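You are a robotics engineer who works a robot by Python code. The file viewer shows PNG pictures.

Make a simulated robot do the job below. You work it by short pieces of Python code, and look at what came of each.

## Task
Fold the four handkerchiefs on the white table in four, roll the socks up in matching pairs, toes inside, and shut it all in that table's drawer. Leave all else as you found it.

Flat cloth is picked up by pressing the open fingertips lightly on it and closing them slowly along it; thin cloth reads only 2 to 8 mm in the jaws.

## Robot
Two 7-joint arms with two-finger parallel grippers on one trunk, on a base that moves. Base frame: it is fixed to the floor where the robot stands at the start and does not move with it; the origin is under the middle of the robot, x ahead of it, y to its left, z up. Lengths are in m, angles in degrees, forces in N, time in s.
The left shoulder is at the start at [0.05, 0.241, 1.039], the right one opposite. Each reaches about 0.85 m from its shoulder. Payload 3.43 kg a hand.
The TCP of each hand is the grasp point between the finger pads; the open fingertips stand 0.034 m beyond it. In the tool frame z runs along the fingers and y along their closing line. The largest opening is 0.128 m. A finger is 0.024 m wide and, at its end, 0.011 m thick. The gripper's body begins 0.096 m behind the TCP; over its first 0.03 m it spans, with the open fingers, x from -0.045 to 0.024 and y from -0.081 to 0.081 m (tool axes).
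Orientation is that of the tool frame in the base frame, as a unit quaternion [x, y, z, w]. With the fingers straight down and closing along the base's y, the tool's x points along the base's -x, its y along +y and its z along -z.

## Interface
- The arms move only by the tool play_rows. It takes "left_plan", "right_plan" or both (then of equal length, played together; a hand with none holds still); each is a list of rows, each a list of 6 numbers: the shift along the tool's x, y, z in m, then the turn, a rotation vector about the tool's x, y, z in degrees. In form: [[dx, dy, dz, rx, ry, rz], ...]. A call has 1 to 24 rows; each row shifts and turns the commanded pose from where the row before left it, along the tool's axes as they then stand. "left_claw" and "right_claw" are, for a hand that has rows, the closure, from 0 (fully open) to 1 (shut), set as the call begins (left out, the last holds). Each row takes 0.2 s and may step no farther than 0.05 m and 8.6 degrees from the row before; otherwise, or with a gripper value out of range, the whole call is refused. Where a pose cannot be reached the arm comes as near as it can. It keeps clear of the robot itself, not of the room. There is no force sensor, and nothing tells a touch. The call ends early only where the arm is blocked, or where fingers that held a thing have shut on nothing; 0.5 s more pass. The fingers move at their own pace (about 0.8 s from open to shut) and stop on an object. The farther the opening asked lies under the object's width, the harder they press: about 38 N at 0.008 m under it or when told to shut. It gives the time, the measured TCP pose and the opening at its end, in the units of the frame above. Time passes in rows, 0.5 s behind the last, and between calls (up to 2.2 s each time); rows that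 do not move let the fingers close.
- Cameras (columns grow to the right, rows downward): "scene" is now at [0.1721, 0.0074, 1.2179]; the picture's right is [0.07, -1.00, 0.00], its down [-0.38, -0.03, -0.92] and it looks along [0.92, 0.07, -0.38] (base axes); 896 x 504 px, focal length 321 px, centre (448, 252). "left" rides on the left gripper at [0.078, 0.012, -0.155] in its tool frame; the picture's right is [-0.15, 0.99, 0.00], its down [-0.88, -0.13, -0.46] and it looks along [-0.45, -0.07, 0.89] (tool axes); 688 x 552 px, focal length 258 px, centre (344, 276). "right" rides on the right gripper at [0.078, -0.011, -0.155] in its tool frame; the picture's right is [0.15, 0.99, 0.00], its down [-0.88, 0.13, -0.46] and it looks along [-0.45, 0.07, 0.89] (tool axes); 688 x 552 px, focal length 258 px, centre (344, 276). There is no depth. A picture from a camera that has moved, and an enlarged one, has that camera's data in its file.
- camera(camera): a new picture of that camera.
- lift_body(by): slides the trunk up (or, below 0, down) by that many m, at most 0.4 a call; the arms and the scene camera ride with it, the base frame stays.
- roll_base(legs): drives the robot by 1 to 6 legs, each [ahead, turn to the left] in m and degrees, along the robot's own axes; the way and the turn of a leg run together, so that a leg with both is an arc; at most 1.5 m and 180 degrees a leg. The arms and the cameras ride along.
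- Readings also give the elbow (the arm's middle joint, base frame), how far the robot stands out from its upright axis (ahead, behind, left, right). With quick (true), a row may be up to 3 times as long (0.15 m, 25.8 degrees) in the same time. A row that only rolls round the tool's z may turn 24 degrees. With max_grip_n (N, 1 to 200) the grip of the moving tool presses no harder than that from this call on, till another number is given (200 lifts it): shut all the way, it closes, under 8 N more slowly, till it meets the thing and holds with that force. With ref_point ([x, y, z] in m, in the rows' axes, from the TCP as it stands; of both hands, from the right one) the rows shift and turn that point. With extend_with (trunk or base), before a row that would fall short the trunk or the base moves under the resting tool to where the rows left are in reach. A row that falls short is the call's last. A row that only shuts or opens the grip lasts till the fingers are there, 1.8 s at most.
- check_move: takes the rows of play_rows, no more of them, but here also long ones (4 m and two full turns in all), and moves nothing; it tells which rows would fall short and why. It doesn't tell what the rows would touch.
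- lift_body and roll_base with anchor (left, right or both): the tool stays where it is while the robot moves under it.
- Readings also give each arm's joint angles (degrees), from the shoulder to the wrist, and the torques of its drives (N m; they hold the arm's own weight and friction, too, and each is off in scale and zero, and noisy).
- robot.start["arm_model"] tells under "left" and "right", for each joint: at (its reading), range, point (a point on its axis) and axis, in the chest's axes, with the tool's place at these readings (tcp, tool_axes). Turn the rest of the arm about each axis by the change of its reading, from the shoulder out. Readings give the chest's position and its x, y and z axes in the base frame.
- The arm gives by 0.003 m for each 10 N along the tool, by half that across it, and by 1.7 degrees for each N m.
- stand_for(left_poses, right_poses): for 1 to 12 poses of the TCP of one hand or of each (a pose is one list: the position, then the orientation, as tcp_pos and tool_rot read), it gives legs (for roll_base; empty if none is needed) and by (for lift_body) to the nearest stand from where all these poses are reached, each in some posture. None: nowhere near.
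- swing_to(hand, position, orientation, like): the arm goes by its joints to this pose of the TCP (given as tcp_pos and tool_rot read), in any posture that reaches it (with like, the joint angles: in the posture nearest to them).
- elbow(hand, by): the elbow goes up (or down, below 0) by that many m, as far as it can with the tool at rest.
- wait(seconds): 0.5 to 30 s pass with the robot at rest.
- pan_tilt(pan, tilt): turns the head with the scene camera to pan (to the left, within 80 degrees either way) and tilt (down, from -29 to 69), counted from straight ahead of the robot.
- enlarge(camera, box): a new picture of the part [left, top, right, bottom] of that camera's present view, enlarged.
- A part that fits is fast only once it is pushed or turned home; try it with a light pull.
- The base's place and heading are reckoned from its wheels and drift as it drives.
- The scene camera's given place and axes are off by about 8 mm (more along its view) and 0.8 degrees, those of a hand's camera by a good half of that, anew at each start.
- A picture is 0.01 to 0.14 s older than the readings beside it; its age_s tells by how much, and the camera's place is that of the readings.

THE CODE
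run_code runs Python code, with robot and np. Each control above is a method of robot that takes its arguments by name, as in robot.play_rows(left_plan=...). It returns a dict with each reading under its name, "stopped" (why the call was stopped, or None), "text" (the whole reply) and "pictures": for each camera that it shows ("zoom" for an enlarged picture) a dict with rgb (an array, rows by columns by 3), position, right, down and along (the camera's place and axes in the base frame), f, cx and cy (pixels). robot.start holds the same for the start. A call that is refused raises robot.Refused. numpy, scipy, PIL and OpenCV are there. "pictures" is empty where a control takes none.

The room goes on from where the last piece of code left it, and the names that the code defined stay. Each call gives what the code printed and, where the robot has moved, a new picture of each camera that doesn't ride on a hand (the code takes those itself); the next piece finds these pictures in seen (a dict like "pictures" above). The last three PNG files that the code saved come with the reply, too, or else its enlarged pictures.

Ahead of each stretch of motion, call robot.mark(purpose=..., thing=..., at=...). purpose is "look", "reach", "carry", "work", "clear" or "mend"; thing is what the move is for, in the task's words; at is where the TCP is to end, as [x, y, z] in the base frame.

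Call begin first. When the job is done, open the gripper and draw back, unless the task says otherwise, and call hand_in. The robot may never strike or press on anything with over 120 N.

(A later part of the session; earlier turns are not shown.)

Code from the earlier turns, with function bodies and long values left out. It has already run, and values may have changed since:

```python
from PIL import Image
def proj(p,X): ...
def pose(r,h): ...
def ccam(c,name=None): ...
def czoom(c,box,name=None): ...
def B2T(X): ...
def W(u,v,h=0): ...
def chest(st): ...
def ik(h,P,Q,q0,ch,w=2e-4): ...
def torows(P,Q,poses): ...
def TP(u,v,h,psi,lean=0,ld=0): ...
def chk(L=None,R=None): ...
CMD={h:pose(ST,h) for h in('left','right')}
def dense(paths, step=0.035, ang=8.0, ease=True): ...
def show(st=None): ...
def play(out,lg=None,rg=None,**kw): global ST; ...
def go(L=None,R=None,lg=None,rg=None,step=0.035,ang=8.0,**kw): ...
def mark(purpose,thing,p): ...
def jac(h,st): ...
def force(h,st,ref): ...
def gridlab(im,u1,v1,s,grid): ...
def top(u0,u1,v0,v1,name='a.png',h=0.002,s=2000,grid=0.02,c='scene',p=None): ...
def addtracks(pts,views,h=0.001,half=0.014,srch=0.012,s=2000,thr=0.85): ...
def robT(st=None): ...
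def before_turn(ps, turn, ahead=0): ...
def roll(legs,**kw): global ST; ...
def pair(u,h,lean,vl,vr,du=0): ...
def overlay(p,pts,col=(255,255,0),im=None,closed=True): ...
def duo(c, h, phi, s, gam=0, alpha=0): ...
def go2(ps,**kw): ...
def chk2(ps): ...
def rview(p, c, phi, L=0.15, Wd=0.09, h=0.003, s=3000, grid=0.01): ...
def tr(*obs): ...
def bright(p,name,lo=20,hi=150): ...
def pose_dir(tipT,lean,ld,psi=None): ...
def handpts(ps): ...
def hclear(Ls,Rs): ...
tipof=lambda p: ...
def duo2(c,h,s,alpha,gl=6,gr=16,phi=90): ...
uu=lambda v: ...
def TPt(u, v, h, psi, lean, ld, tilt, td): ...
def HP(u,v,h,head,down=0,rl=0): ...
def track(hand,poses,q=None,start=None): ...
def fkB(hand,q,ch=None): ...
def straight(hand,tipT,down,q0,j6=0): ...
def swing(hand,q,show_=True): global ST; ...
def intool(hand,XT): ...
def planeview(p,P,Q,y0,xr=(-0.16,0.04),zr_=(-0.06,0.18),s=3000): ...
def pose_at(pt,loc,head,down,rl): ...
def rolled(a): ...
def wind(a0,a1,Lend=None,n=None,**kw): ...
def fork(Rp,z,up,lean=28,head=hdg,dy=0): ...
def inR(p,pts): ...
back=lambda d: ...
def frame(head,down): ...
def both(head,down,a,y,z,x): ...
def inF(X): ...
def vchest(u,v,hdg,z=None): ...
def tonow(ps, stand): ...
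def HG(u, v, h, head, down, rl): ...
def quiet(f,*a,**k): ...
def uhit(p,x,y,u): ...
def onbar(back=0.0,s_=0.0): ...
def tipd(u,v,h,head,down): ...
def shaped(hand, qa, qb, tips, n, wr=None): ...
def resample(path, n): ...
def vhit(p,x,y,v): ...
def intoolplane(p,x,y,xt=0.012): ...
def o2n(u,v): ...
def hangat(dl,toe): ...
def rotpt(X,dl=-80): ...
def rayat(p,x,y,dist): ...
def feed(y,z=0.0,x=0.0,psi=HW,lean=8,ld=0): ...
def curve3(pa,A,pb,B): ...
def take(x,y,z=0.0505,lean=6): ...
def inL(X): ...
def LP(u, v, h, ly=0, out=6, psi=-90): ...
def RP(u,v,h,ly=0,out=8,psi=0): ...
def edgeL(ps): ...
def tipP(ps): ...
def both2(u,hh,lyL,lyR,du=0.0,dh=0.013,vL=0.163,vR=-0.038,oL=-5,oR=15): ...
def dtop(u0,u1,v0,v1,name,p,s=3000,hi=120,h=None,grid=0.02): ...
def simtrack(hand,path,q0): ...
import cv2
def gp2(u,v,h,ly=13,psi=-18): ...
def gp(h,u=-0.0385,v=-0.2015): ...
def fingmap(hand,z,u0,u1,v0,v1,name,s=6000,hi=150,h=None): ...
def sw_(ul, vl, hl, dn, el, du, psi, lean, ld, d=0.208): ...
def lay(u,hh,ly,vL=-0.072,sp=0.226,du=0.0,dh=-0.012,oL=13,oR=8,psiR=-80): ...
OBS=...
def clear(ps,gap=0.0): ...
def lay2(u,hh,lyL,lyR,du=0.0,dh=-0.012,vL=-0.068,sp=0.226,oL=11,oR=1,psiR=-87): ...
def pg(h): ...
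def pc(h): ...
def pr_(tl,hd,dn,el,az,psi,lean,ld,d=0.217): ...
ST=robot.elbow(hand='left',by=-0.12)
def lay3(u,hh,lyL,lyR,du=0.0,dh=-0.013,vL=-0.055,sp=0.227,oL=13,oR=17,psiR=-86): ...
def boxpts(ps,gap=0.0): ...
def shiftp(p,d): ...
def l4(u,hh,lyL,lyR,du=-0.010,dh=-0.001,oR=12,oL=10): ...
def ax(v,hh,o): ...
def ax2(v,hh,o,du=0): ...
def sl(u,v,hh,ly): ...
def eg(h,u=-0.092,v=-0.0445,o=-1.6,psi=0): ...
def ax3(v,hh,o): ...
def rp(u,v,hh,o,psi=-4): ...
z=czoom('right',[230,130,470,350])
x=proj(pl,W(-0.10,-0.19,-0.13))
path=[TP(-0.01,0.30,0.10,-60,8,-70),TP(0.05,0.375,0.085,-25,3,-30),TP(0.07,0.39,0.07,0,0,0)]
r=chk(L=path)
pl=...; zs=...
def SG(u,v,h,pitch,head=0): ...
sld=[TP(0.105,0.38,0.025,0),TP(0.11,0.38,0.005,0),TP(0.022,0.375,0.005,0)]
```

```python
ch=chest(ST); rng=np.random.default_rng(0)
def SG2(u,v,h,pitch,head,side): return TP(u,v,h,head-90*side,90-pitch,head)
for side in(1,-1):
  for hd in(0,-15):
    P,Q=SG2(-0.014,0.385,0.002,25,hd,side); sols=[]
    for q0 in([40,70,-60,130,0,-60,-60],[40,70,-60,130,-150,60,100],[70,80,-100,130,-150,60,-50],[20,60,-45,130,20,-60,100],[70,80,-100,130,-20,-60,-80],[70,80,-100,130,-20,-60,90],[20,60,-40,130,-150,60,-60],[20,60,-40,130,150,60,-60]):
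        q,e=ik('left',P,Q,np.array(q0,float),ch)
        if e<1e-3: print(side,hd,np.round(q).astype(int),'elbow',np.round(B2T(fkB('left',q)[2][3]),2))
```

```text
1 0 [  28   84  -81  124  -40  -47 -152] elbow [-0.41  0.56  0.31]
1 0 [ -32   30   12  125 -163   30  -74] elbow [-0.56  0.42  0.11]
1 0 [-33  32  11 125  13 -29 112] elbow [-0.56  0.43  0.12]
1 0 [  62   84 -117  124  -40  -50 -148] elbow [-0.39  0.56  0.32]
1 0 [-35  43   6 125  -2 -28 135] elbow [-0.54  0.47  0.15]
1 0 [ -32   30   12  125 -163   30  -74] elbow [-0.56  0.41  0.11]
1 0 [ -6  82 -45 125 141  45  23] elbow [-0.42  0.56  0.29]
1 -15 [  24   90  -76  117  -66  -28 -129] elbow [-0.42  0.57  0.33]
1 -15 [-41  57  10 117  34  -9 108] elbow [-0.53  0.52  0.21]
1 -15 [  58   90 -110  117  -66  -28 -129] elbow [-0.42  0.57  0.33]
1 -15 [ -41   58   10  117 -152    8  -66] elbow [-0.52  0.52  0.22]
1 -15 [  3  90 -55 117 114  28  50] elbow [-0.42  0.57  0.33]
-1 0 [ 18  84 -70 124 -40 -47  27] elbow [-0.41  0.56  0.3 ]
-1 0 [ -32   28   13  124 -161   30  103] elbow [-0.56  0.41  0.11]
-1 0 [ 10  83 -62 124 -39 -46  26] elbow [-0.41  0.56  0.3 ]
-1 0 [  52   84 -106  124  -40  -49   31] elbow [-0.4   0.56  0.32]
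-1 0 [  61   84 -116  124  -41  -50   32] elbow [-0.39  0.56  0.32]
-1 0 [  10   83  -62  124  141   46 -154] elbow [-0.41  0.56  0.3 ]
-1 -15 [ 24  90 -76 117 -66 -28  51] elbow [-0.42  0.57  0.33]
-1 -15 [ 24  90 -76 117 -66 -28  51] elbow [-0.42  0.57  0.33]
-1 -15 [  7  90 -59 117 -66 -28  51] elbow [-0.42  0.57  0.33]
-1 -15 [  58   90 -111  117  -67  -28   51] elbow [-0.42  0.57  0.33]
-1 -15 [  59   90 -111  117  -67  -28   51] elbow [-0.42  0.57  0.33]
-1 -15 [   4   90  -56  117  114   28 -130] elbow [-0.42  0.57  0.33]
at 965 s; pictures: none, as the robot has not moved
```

```python
q_now=np.array(ST['left_joint angles'],float)
for v in(0.385,0.33):
 for hd in(0,-15,-25):
  for pitch in(40,50,58):
    app=[TP(0.02,v,0.03,0),TP(-0.01,v,0.06,hd/2-50,(90-pitch)/2,hd),SG(-0.04,v,0.035,pitch,hd),SG(-0.010,v,0.004,pitch,hd)]
    print(v,hd,pitch,track('left',app),quiet(chk,L=app)['text'][:90])
```

```text
0.385 0 40 (array([ -25.,   65.,   -1.,  128., -163.,   45.,  -37.]), np.float64(0.0082)) left hand would fall short: row 3, 4 (row 3: joint 3, 5 at its end (1 is at the shoulder);
0.385 0 50 (array([ 105.,   83., -136.,  126., -152.,   42.,  -16.]), np.float64(0.0)) every row is in reach
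0.385 0 58 (array([ 112.,   79., -139.,  122., -133.,   45.,  -27.]), np.float64(0.0)) every row is in reach
0.385 -15 40 (array([ 110.,   93., -146.,  121., -163.,   19.,  -27.]), np.float64(0.0008)) every row is in reach
0.385 -15 50 (array([ 114.,   89., -143.,  120., -132.,   29.,  -51.]), np.float64(0.0)) every row is in reach
0.385 -15 58 (array([ 112.,   84., -138.,  118., -118.,   37.,  -58.]), np.float64(0.0)) every row is in reach
0.385 -25 40 (array([ 112.,   94., -146.,  115., -111.,   10.,  -85.]), np.float64(0.0)) every row is in reach
0.385 -25 50 (array([ 108.,   90., -136.,  115., -107.,   25.,  -83.]), np.float64(0.0)) every row is in reach
0.385 -25 58 (array([ 113.,   85., -137.,  114., -103.,   35.,  -82.]), np.float64(0.0)) every row is in reach
0.33 0 40 (array([ -16.,   16.,    9.,  131., -163.,   67.,  -86.]), np.float64(0.002)) every row is in reach
0.33 0 50 (array([ 104.,   72., -138.,  130., -158.,   50.,   -0.]), np.float64(0.0)) every row is in reach
0.33 0 58 (array([ 110.,   68., -140.,  126., -139.,   49.,  -10.]), np.float64(0.0)) every row is in reach
0.33 -15 40 (array([ -11.,   80.,  -23.,  127., -163.,   32.,  -32.]), np.float64(0.0026)) left hand would fall short: row 4 (row 4: joint 3, 5 at its end (1 is at the shoulder); sh
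0.33 -15 50 (array([ 105.,   80., -138.,  126., -148.,   34.,  -28.]), np.float64(0.0)) every row is in reach
0.33 -15 58 (array([ 112.,   74., -140.,  123., -129.,   39.,  -38.]), np.float64(0.0)) every row is in reach
0.33 -25 40 (array([  93.,   87., -131.,  121., -163.,   15.,  -30.]), np.float64(0.0)) every row is in reach
0.33 -25 50 (array([ 110.,   82., -141.,  121., -130.,   26.,  -54.]), np.float64(0.0)) every row is in reach
0.33 -25 58 (array([ 112.,   77., -139.,  119., -116.,   34.,  -61.]), np.float64(0.0)) every row is in reach
at 965 s; pictures: scene
```

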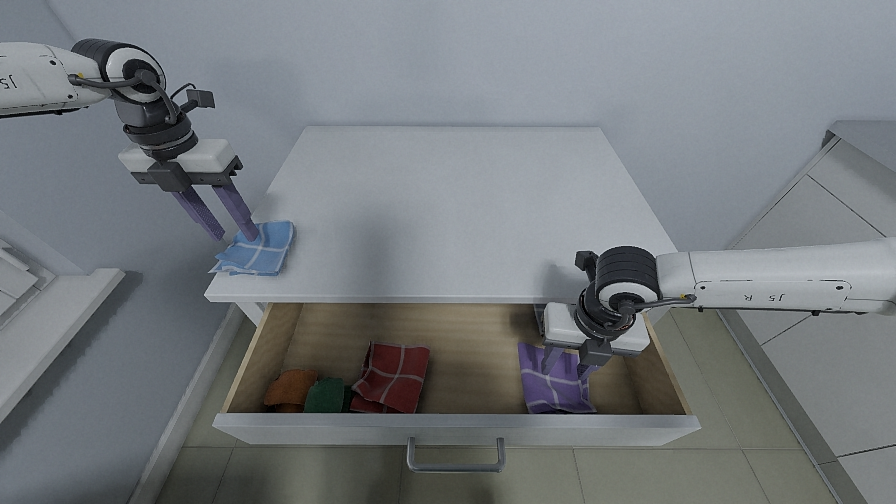

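```python
La=[TP(0.100,0.381,0.035,0),TP(0.108,0.378,0.012,0),TP(0.109,0.378,0.003,0)]
Ra=[TP(-0.11,-0.21,-0.04,-8,0,0),TP(-0.13,-0.27,0.02,-5,3,90),TP(-0.14,-0.30,0.04,0,5,90)]
r=chk(L=La,R=Ra)
mark('reach','blue handkerchief',La[-1])
go(L=La,R=Ra,lg=0.04,step=[0.03,0.03,0.012]); show()
zs=czoom('scene',[195,205,320,310]); bright(zs,'a.png',20,230)
```

```text
every row is in reach
left tip [0.1105 0.376  0.0054] gap 0.0398 err mm [ 1.4 -1.7  2.4] q [96, 36, -122, 55, -68, 70, 13] tq [14.41, -0.37, 3.56, -1.84]
right tip [-0.14   -0.2992  0.0396] gap 0.0501 err mm [-0.2  0.8 -0.4] q [100, 79, -110, 126, -91, 77, 46] tq [7.93, -1.66, 5.43, 0.09]
t 966.8 stopped None chest z 1.1912
at 967 s; pictures: scene, a.png
```

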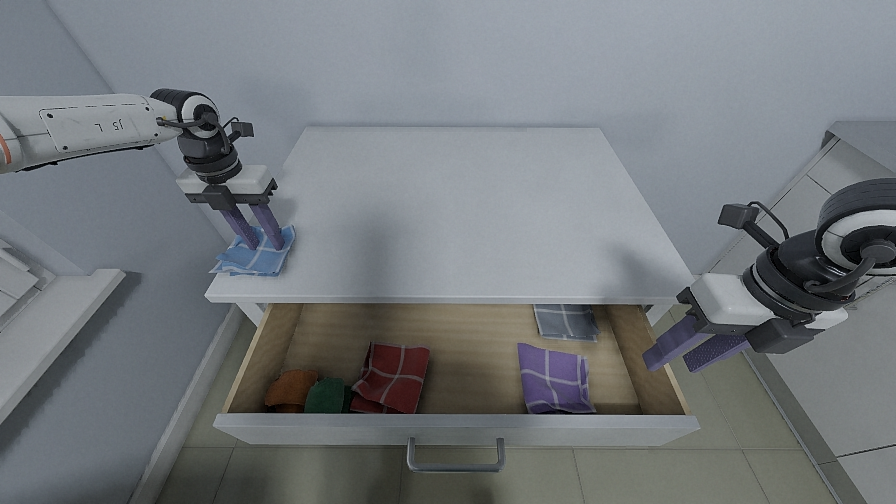

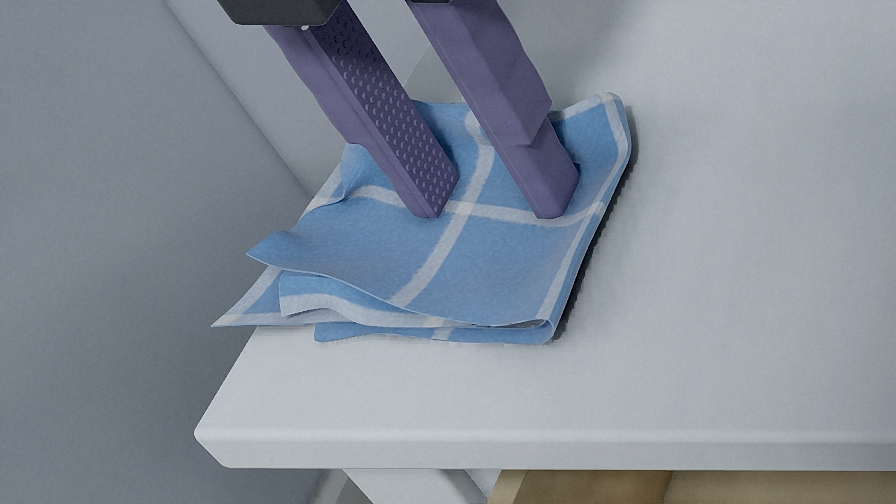

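```python
Lb=[TP(0.022,0.358,0.0032,0)]
mark('carry','blue handkerchief',Lb[-1])
go(L=Lb,step=0.011); show()
zs=czoom('scene',[190,235,320,335]); bright(zs,'a.png',20,230)
pl=ccam('left'); zl=czoom('left',[220,130,490,370]); bright(zl,'b.png',20,220)
dtop(-0.09,0.11,0.27,0.48,'c.png',zl,s=3800,hi=230,h=0.004)
```

```text
left tip [0.0229 0.3568 0.0051] gap 0.0398 err mm [ 0.7 -1.1  1.9] q [103, 51, -124, 87, -80, 67, 32] tq [11.14, -1.48, 4.73, -0.86]
right tip [-0.1404 -0.2994  0.0397] gap 0.0501 err mm [-0.6  0.6 -0.3] q [100, 79, -110, 126, -91, 77, 46] tq [7.78, -1.86, 5.68, -0.36]
t 969.1 stopped None chest z 1.1894
at 970 s; pictures: scene, a.png, b.png, c.png
```

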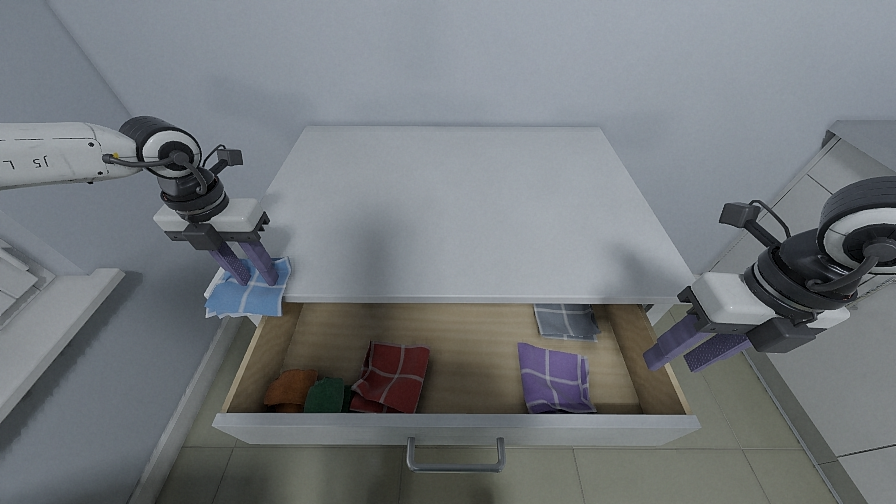

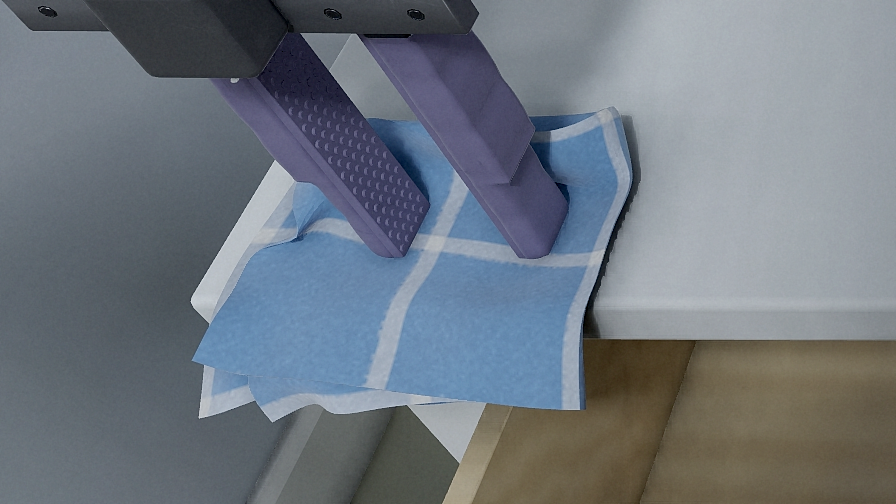

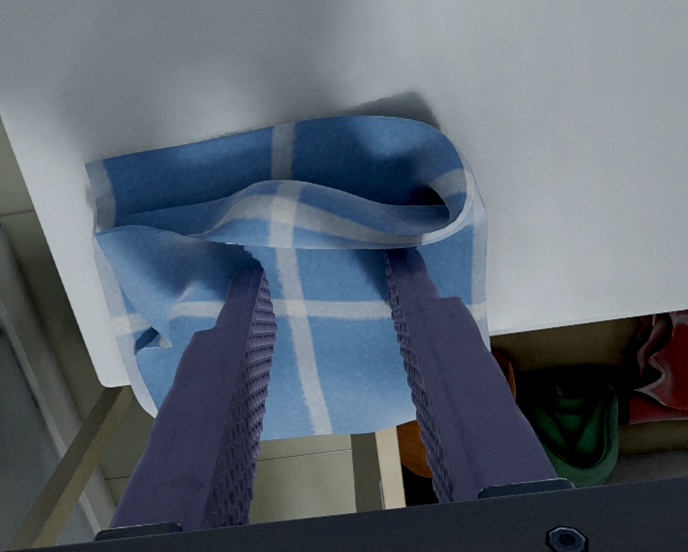

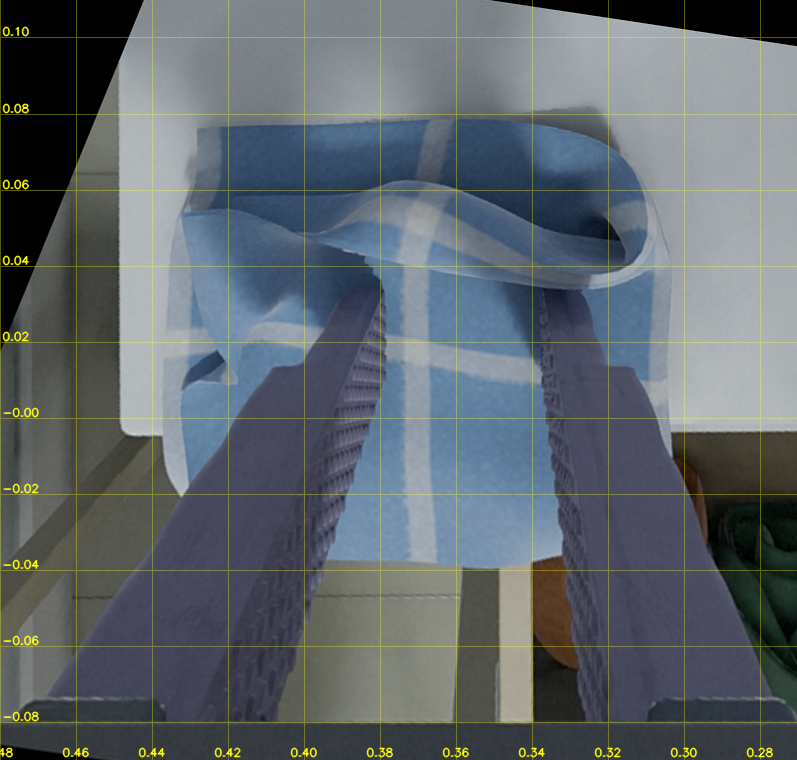

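```python
app=[TP(0.021,0.358,0.022,0),TP(0.015,0.36,0.055,-10,3,0),TP(-0.025,0.372,0.075,-50,20,0),SG(-0.062,0.379,0.045,54,0)]
r=chk(L=app+[SG(-0.025,0.379,-0.012,53,0),SG(0.02,0.379,-0.008,53,0),SG(0.02,0.379,0.03,53,0),SG(-0.010,0.379,0.004,53,0)]); print(track('left',app))
mark('reach','blue handkerchief',SG(-0.010,0.379,0.004,53,0))
go(L=app[:1],step=0.012)
go(L=app[1:],lg=0.085,step=0.03); show()
zs=czoom('scene',[180,235,320,345]); bright(zs,'a.png',20,230)
pl=ccam('left'); bright(pl,'b.png',20,220)
```

```text
every row is in reach
(array([ 110.,   96., -131.,  137., -137.,   54.,  -33.]), np.float64(0.0))
left tip [-0.0606  0.3772  0.0468] gap 0.0851 err mm [ 1.4 -1.6  1.8] q [106, 95, -127, 137, -137, 54, -33] tq [4.74, -3.7, 4.94, 1.83]
right tip [-0.1403 -0.2994  0.0396] gap 0.0501 err mm [-0.4  0.6 -0.4] q [100, 79, -110, 126, -91, 77, 46] tq [7.74, -2.54, 5.35, -0.01]
t 974.5 stopped None chest z 1.1893
at 975 s; pictures: scene, a.png, b.png
```

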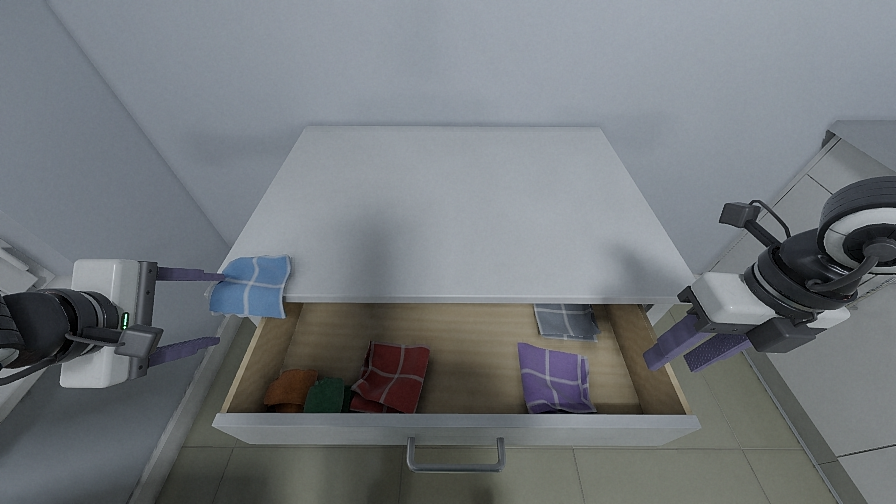

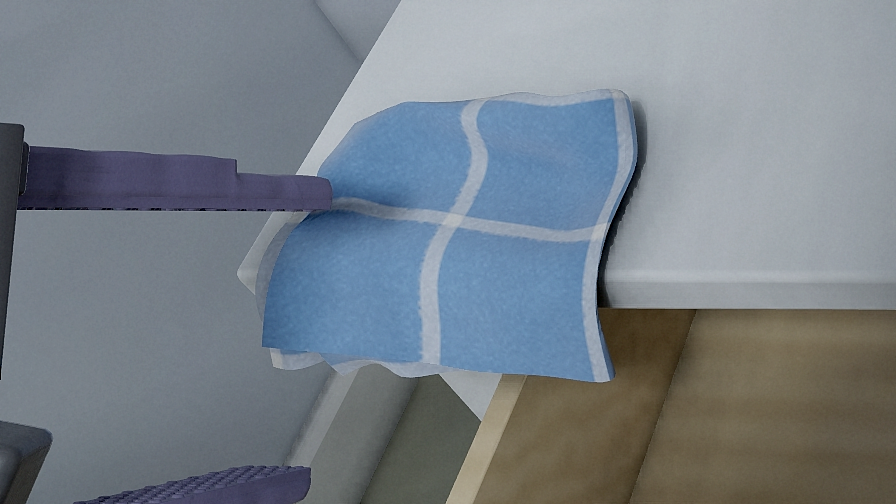

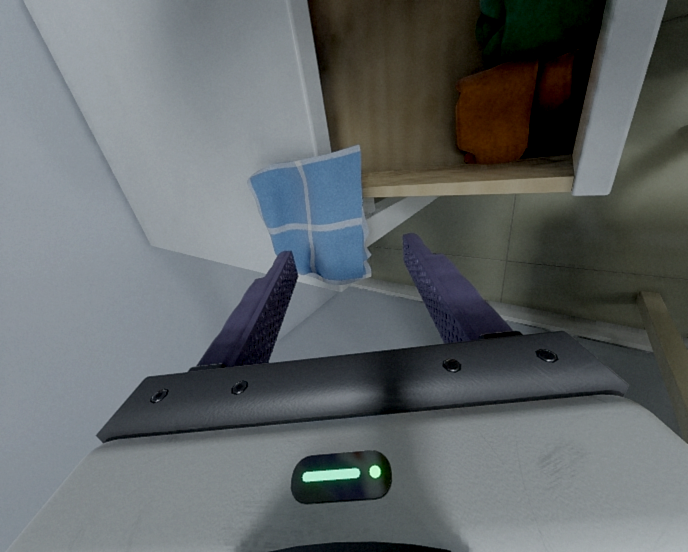

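```python
show()
```

```text
left tip [-0.0606  0.3772  0.0468] gap 0.0851 err mm [ 1.4 -1.6  1.8] q [106, 95, -127, 137, -137, 54, -33] tq [4.74, -3.7, 4.94, 1.83]
right tip [-0.1403 -0.2994  0.0396] gap 0.0501 err mm [-0.4  0.6 -0.4] q [100, 79, -110, 126, -91, 77, 46] tq [7.74, -2.54, 5.35, -0.01]
t 974.5 stopped None chest z 1.1893
at 975 s; pictures: none, as the robot has not moved
```

```python
pl=ccam('left'); bright(pl,'a.png',0,220)
ps=ccam('scene'); bright(ps,'b.png',0,255)
print(OBS)
```

```text
{'table': ([-0.006, -0.447, -0.028], [0.6, 0.447, 0.0]), 'front': ([-0.208, -0.37, -0.16], [-0.19, 0.37, -0.026]), 'rwall': ([-0.195, -0.353, -0.16], [0.1, -0.339, -0.03]), 'lwall': ([-0.195, 0.339, -0.16], [0.1, 0.353, -0.03])}
at 975 s; pictures: a.png, b.png
```

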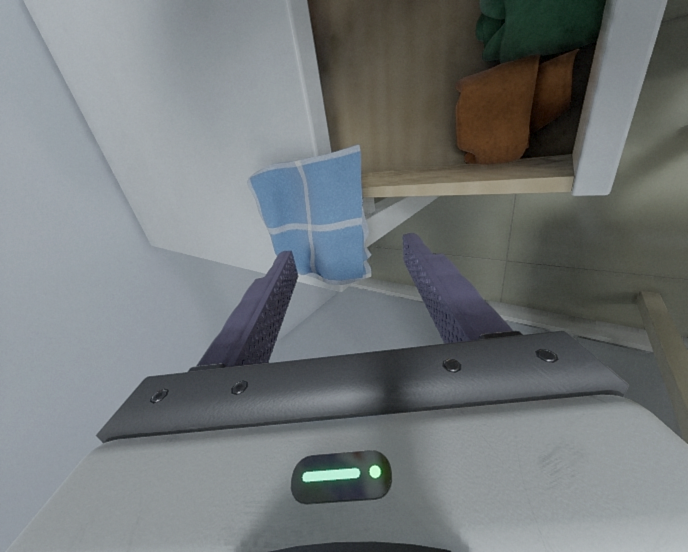

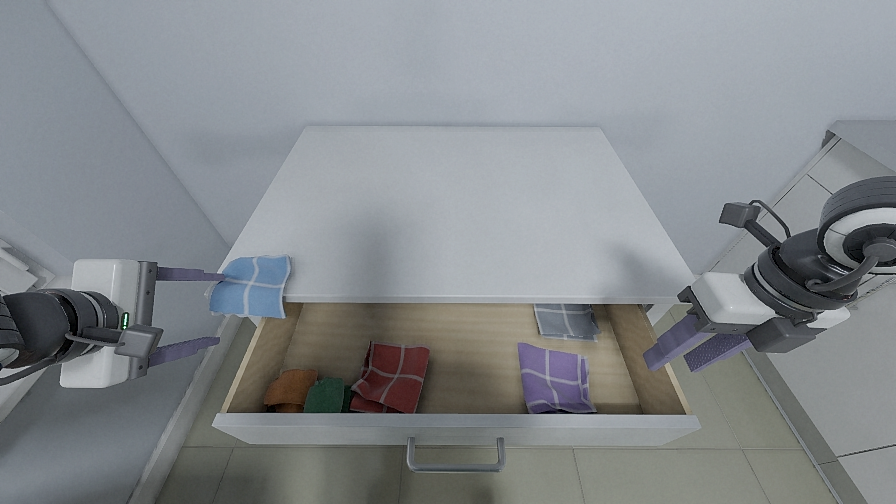

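```python
zl=czoom('left',[230,120,430,310]); bright(zl,'a.png',0,220)
zs=czoom('scene',[190,240,310,340]); bright(zs,'b.png',0,255)
zr=ccam('right'); bright(zr,'c.png',0,220)
```

```text
at 975 s; pictures: a.png, b.png, c.png
```

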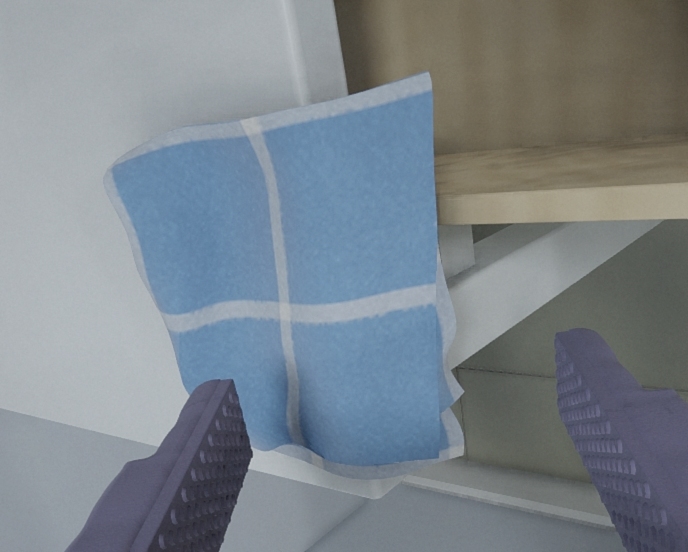

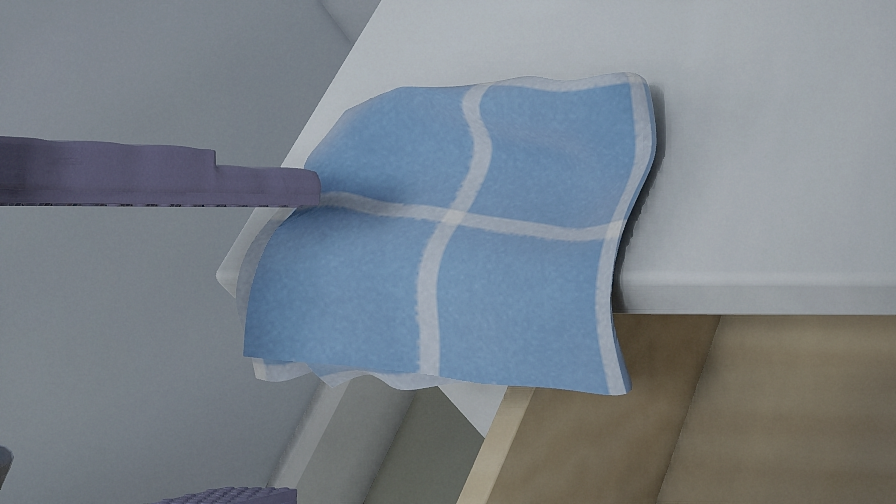

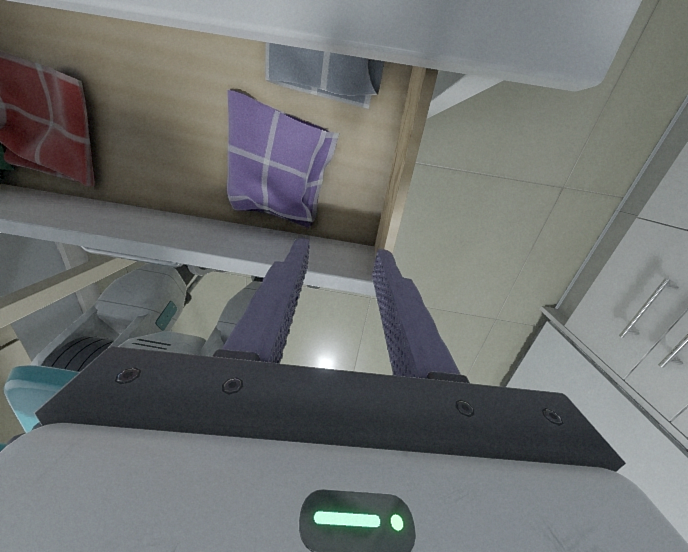

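```python
def low(u,h,pitch,gap,v=0.379,head=0):
    # pose so that the lower finger's inner tip edge is at (u,h)
    s,c=np.sin(np.radians(pitch)),np.cos(np.radians(pitch))
    return SG(u+gap/2*s*np.cos(np.radians(head)),v+gap/2*s*np.sin(np.radians(head)),h+gap/2*c,pitch,head)
for head in(0,-15,-30,15):
  for pitch in(53,47,41,35):
    L=[low(-0.06,-0.04,pitch,0.085,head=head),low(-0.014,-0.04,pitch,0.085,head=head),low(-0.012,0.002,pitch,0.085,head=head),SG(-0.010,0.379,0.004,pitch,head)]
    r=robot.check_move(left_plan=torows(*pose(ST,'left'),L))
    print(head,pitch,'OK' if 'fall short' not in r['text'] else r['text'][:260].replace('\n',' '))
```

```text
0 53 OK
0 47 OK
0 41 OK
0 35 left hand would fall short: row 1, 2, 3, 4 (row 1: joint 3, 5 at its end (1 is at the shoulder); short by 0.032 m and 9.0 degrees; another posture of the arm reaches the last pose; with extend_with the robot looks for a place from which the rows are in reach)
-15 53 OK
-15 47 OK
-15 41 left hand would fall short: row 1, 2 (row 1: joint 3, 5 at its end (1 is at the shoulder); short by 0.007 m and 2.0 degrees; another posture of the arm reaches the last pose; with extend_with the robot looks for a place from which the rows are in reach)
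-15 35 left hand would fall short: row 1, 2, 3, 4 (row 1: joint 3, 5 at its end (1 is at the shoulder); short by 0.021 m and 8.0 degrees; another posture of the arm reaches the last pose; with extend_with the robot looks for a place from which the rows are in reach)
-30 53 OK
-30 47 OK
-30 41 OK
-30 35 left hand would fall short: row 3, 4 (row 3: joint 3, 5 at its end (1 is at the shoulder); short by 0.03 m and 0.0 degrees; another posture of the arm reaches the last pose; with extend_with the robot looks for a place from which the rows are in reach)
15 53 OK
15 47 OK
15 41 left hand would fall short: row 1, 2, 4 (row 1: joint 5 at its end (1 is at the shoulder); short by 0.03 m and 10.0 degrees; another posture of the arm reaches the last pose; with extend_with the robot looks for a place from which the rows are in reach)
15 35 left hand would fall short: row 1, 2, 3, 4 (row 1: joint 5 at its end (1 is at the shoulder); short by 0.027 m and 10.0 degrees; another posture of the arm reaches the last pose; with extend_with the robot looks for a place from which the rows are in reach)
at 975 s; pictures: scene
```

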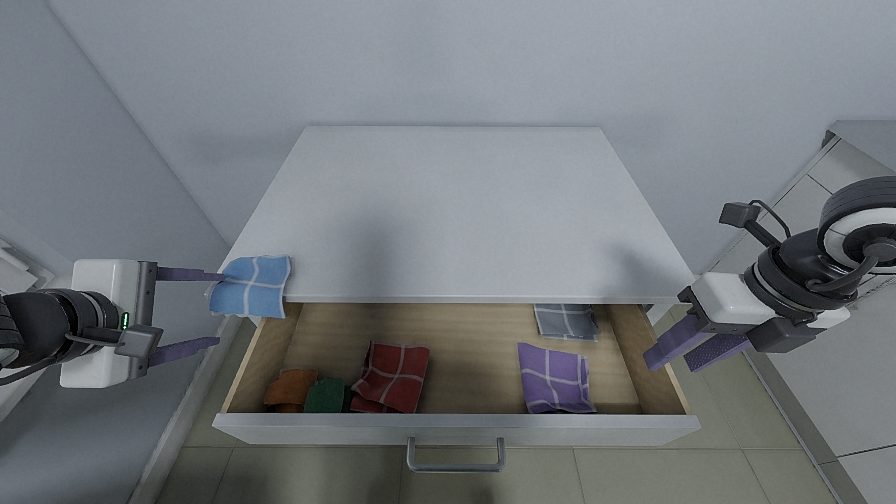

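```python
for nm,a,b in [('right corner',(629,393),(430,73)),('stripe end',(429,374),(436,293)),('left corner top',(245,356),(440,457)),('l2 corner',(257,378),(464,455)),('l3',(333,386),(464,392)),('l4',(405,390),(456,320)),('cross',(452,215),(284,311)),('far stripe',(480,85),(165,323)),('table corner',(217,275),(380,487))]:
    print(nm,end=' '); tr((zs,*a),(zl,*b))
```

```text
right corner [-0.0366  0.3019 -0.0256] [[-0.1, -2.5], [2.7, -0.9]]
stripe end [-0.0349  0.3694 -0.0168] [[-0.4, -2.4], [2.3, -0.9]]
left corner top [-0.0347  0.4287 -0.0067] [[-1.0, -2.0], [1.7, -1.1]]
l2 corner [-0.0273  0.4431 -0.0339] [[-0.9, -2.4], [2.0, -1.1]]
l3 [-0.0292  0.4157 -0.0361] [[-0.5, -2.1], [1.8, -0.7]]
l4 [-0.0354  0.3825 -0.027 ] [[-0.4, -2.8], [2.6, -0.9]]
cross [0.0139 0.3698 0.0095] [[-0.9, -1.3], [1.2, -1.0]]
far stripe [0.06   0.3708 0.0274] [[-1.8, -1.8], [1.4, -1.8]]
table corner [-0.0126  0.4405  0.0071] [[2.9, 2.8], [-2.2, 2.6]]
at 975 s; pictures: none, as the robot has not moved
```

```python
PT=43
path=[low(-0.085,-0.02,48,0.12,v=0.380),low(-0.06,-0.052,PT,0.12,v=0.380),low(-0.014,-0.057,PT,0.12,v=0.380)]
chk(L=path+[low(-0.013,0.0,PT,0.12,v=0.380),SG(0.012,0.38,0.025,PT,0),SG(-0.005,0.38,0.01,PT,0)])
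for p in path: print(tipof(p),clear(p,0.12))
```

```text
every row is in reach
[-0.0404  0.38    0.0201] {'table': 0.068, 'front': 0.06, 'rwall': 0.633, 'lwall': 0.015}
[-0.0191  0.38   -0.0081] {'table': 0.045, 'front': 0.048, 'rwall': 0.624, 'lwall': 0.013}
[ 0.0269  0.38   -0.0131] {'table': 0.039, 'front': 0.076, 'rwall': 0.623, 'lwall': 0.013}
at 975 s; pictures: scene
```

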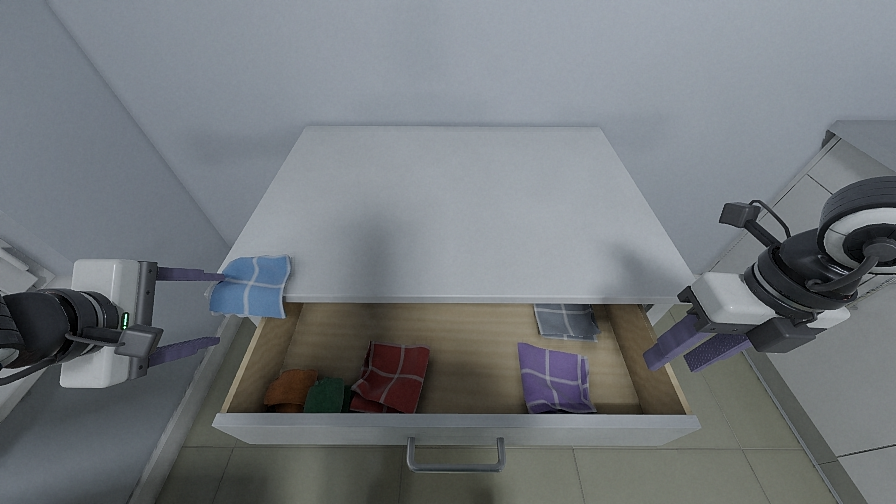

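```python
mark('reach','blue handkerchief',path[-1])
go(L=path,lg=0.12,step=[0.022,0.02,0.012],ang=4)
show()
pl=ccam('left'); bright(pl,'a.png',0,220)
zl=czoom('left',[200,130,520,390]); bright(zl,'b.png',0,220)
zs=czoom('scene',[150,230,330,370]); bright(zs,'c.png',0,255)
```

```text
left tip [ 0.0286  0.3784 -0.0114] gap 0.1201 err mm [ 1.8 -1.4  1.7] q [-4, 65, -19, 120, -157, 48, -41] tq [5.45, 9.22, 5.72, 3.63]
right tip [-0.1403 -0.2993  0.0393] gap 0.0501 err mm [-0.5  0.7 -0.7] q [100, 79, -110, 126, -91, 77, 46] tq [8.5, -1.4, 5.95, -0.18]
t 979.4 stopped None chest z 1.1887
at 979 s; pictures: scene, a.png, b.png, c.png
```

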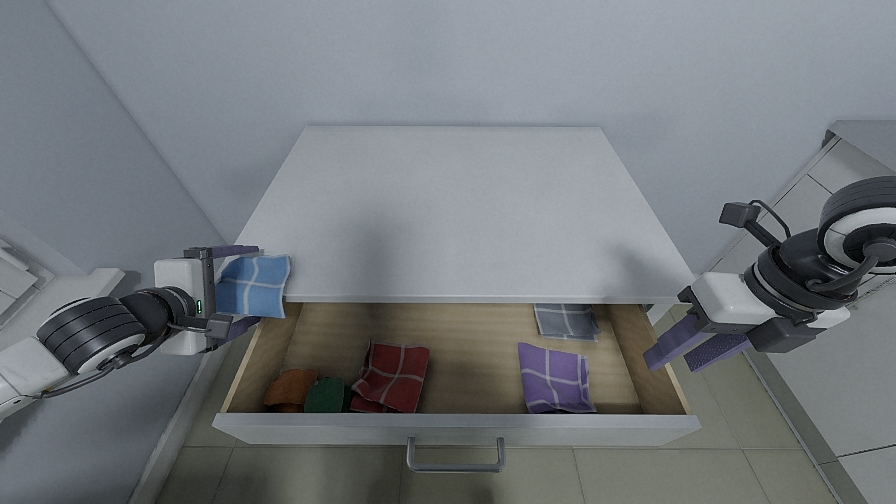

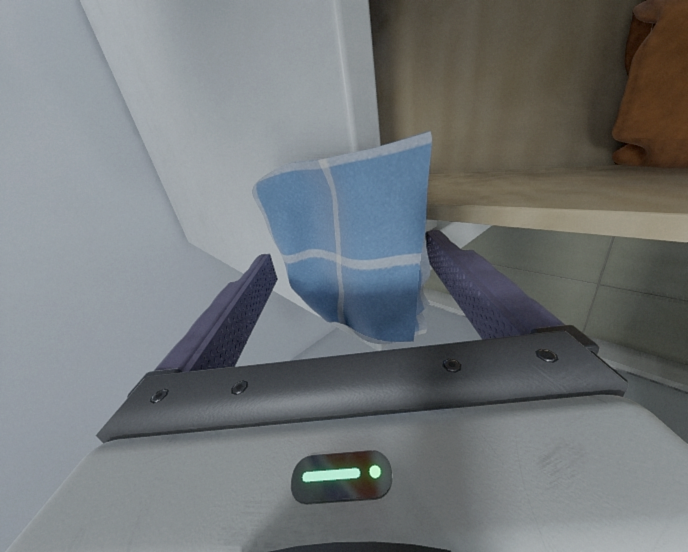

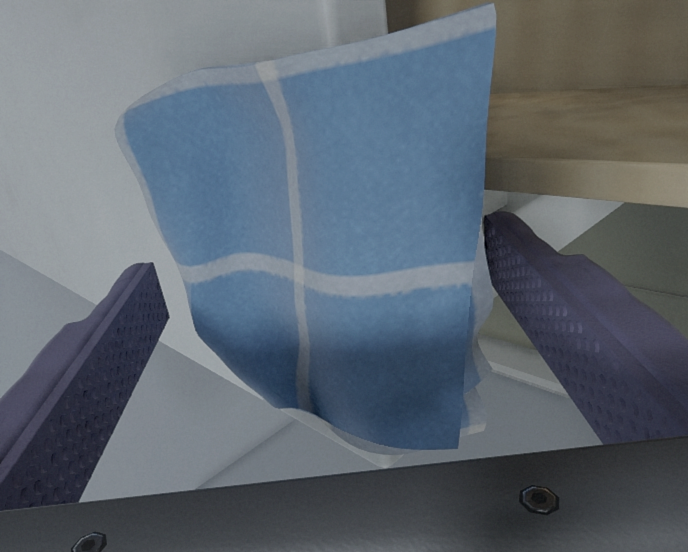

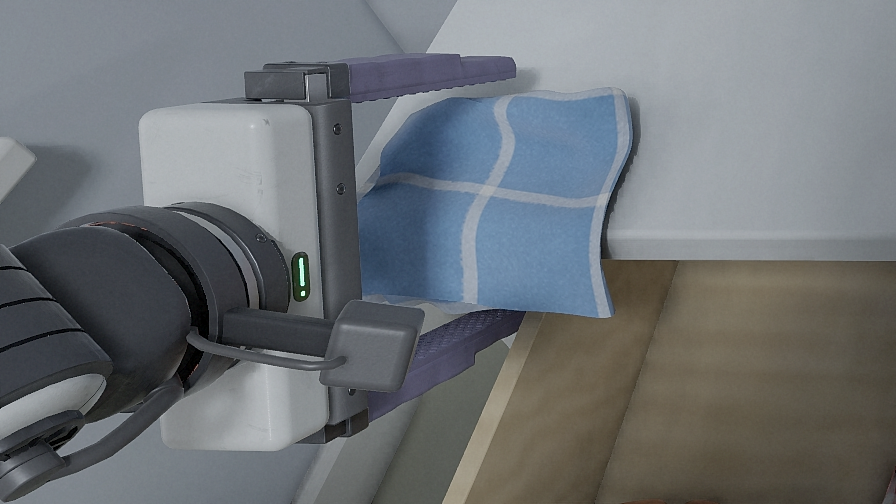

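```python
print({k:(B2T(np.array(v)) if 'elbow' in k else None) for k,v in ST.items() if 'elbow' in k})
path=[low(-0.0135,-0.03,PT,0.12,v=0.380),low(-0.0135,0.0,PT,0.12,v=0.380)]
r=chk(L=path)
mark('reach','blue handkerchief',path[-1])
go(L=path,step=0.008,ang=4)
show()
zl=czoom('left',[200,130,520,390]); bright(zl,'b.png',0,220)
zs=czoom('scene',[150,220,330,360]); bright(zs,'c.png',0,255)
```

```text
{'left_elbow': array([-0.4219,  0.5369,  0.214 ]), 'right_elbow': array([-0.3578, -0.5257,  0.357 ])}
every row is in reach
left tip [0.0289 0.3782 0.0454] gap 0.1201 err mm [ 1.6 -1.4  1.5] q [-1, 72, -15, 125, -148, 53, -40] tq [5.46, 8.5, 5.29, 2.39]
right tip [-0.1403 -0.2994  0.0396] gap 0.0501 err mm [-0.4  0.6 -0.4] q [100, 79, -110, 126, -91, 77, 46] tq [8.26, -1.68, 5.26, 0.28]
t 981.7 stopped None chest z 1.1888
at 982 s; pictures: scene, b.png, c.png
```

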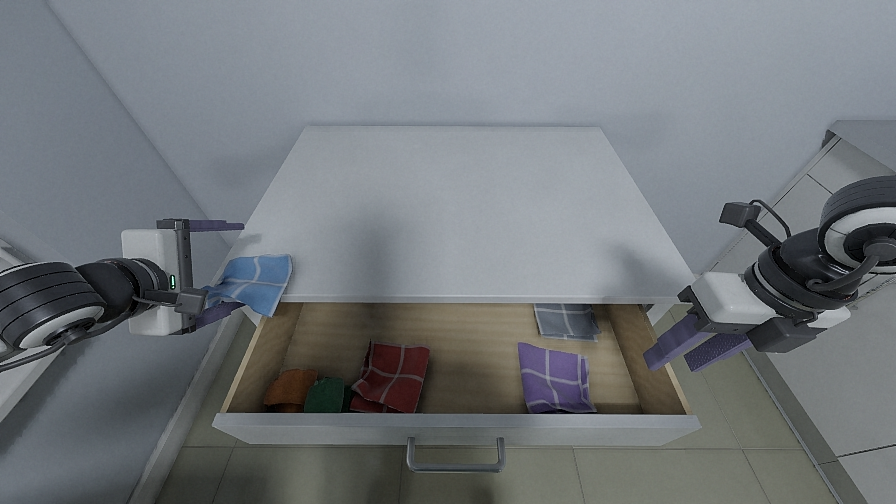

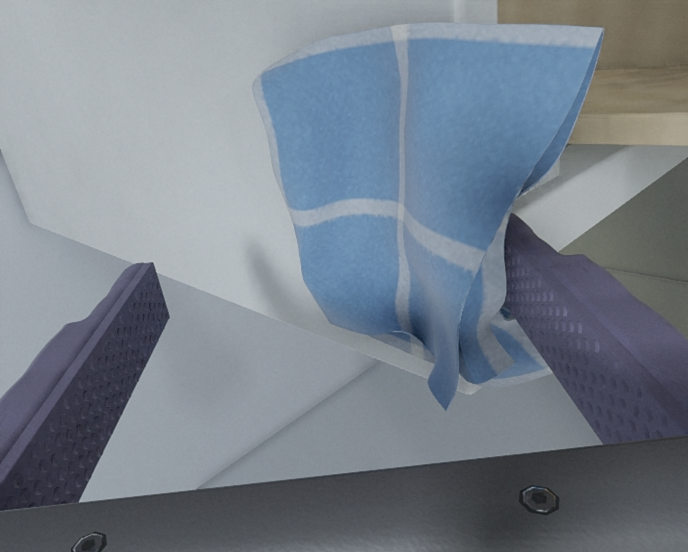

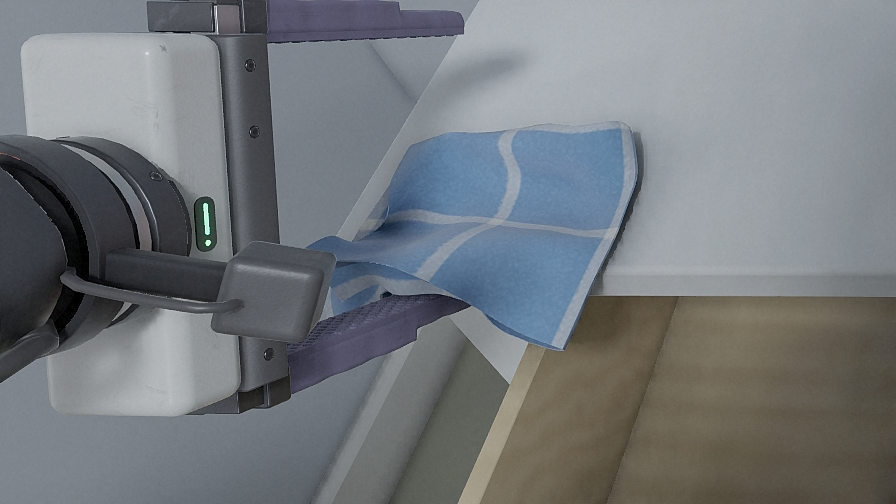

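```python
zl=czoom('left',[370,190,490,330]); bright(zl,'a.png',0,200)
zs=czoom('scene',[195,275,295,330]); bright(zs,'b.png',0,220)
```

```text
at 982 s; pictures: a.png, b.png
```

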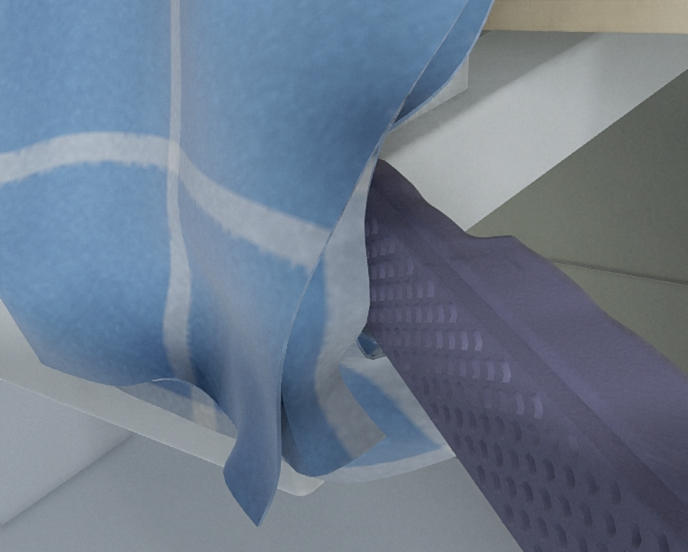

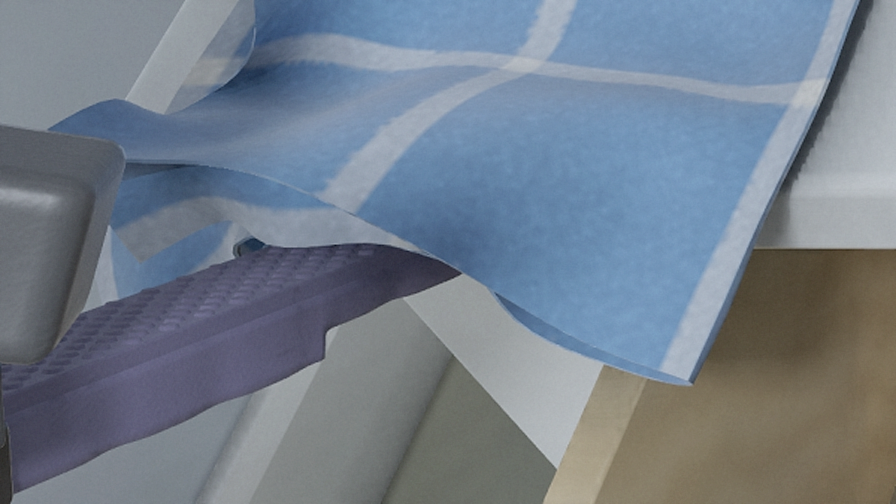

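```python
P,Q=pose(ST,'left'); g=ST['left_finger_gap']
def fover(p,name,hand='left',lo=0,hi=200,sg=(1,-1)):
    P,Q=pose(ST,hand); g=ST[hand+'_finger_gap']
    im=np.ascontiguousarray(bright(p,None,lo,hi))
    for s in sg:
        for z in(0.034,0.024,0.014,0.004):
            a=proj(p,P+Q.apply([-0.012,s*g/2,z])); b=proj(p,P+Q.apply([0.012,s*g/2,z]))
            cv2.line(im,tuple(np.round(a).astype(int)),tuple(np.round(b).astype(int)),(255,0,0) if z==0.034 else (255,200,0),1)
    Image.fromarray(im).save(name)
fover(zl,'a.png'); fover(zs,'b.png',hi=220)
for nm,a,b in [('curl',(240,252),(372,355)),('l2 corner',(137,260),(385,437)),('stripe end',(338,205),(322,250))]:
    print(nm,end=' '); X=tr((zs,*a),(zl,*b)); print('   tool',np.round(Q.inv().apply(W(*X)-P),4))
```

```text
curl [-0.0274  0.4022  0.0081] [[2.5, -3.9], [4.1, 1.6]]
   tool [-0.0235  0.0658  0.018 ]
l2 corner [-0.0321  0.4176  0.0118] [[3.2, -2.3], [2.5, 2.3]]
   tool [-0.0388  0.0664  0.012 ]
stripe end [-0.0317  0.3699  0.0317] [[1.0, -4.7], [5.5, 0.2]]
   tool [ 0.0088  0.0514 -0.0009]
at 982 s; pictures: a.png, b.png
```

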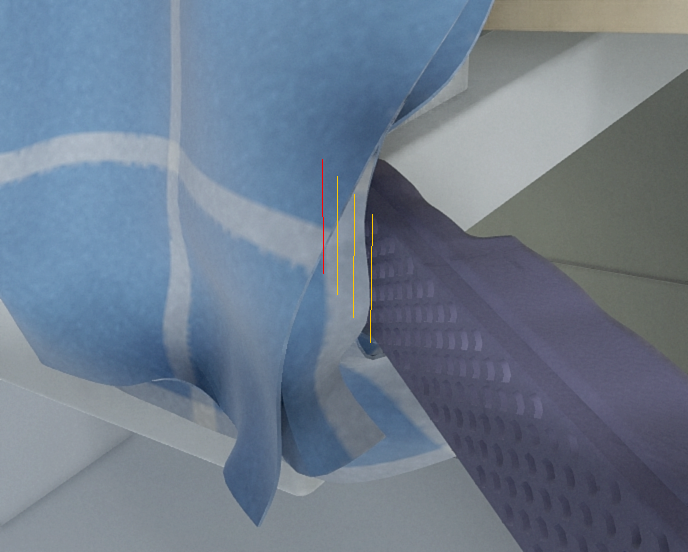

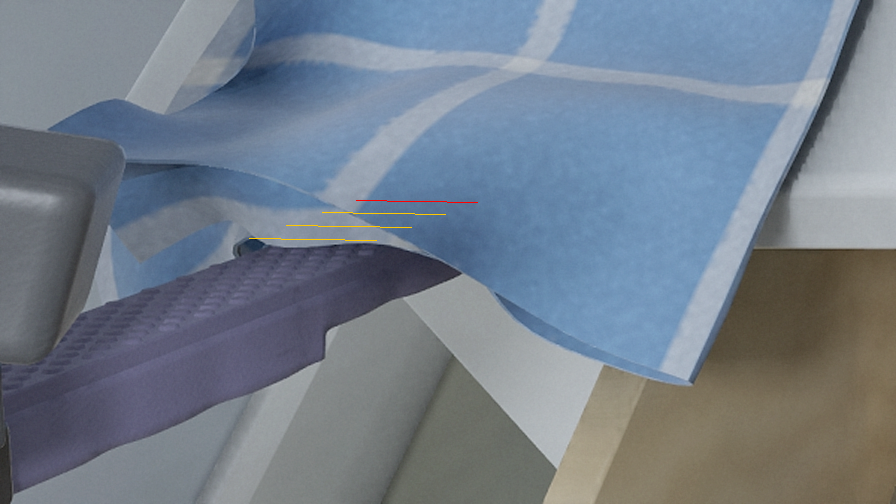

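```python
p1=SG(0.006,0.380,0.026,PT,0)
mark('reach','blue handkerchief',p1)
c0=CMD['left']
rows=[c0,c0]+dense({'left':[c0,p1]},step=0.006)['left']+[p1]*2
print(len(rows))
play({'left':rows},lg=0.0)
show()
zl=czoom('left',[200,130,520,390]); bright(zl,'b.png',0,220)
zs=czoom('scene',[150,220,330,360]); bright(zs,'c.png',0,255)
```

```text
9
left tip [0.0075 0.3783 0.0267] gap 0.0034 err mm [ 1.7 -1.4  0.7] q [-11, 74, -12, 128, -154, 49, -34] tq [5.36, 8.67, 5.31, 3.03]
right tip [-0.1402 -0.2994  0.0396] gap 0.0501 err mm [-0.3  0.6 -0.4] q [100, 79, -110, 126, -91, 77, 46] tq [8.31, -1.81, 5.17, 0.04]
t 984.5 stopped None chest z 1.1888
at 985 s; pictures: scene, b.png, c.png
```

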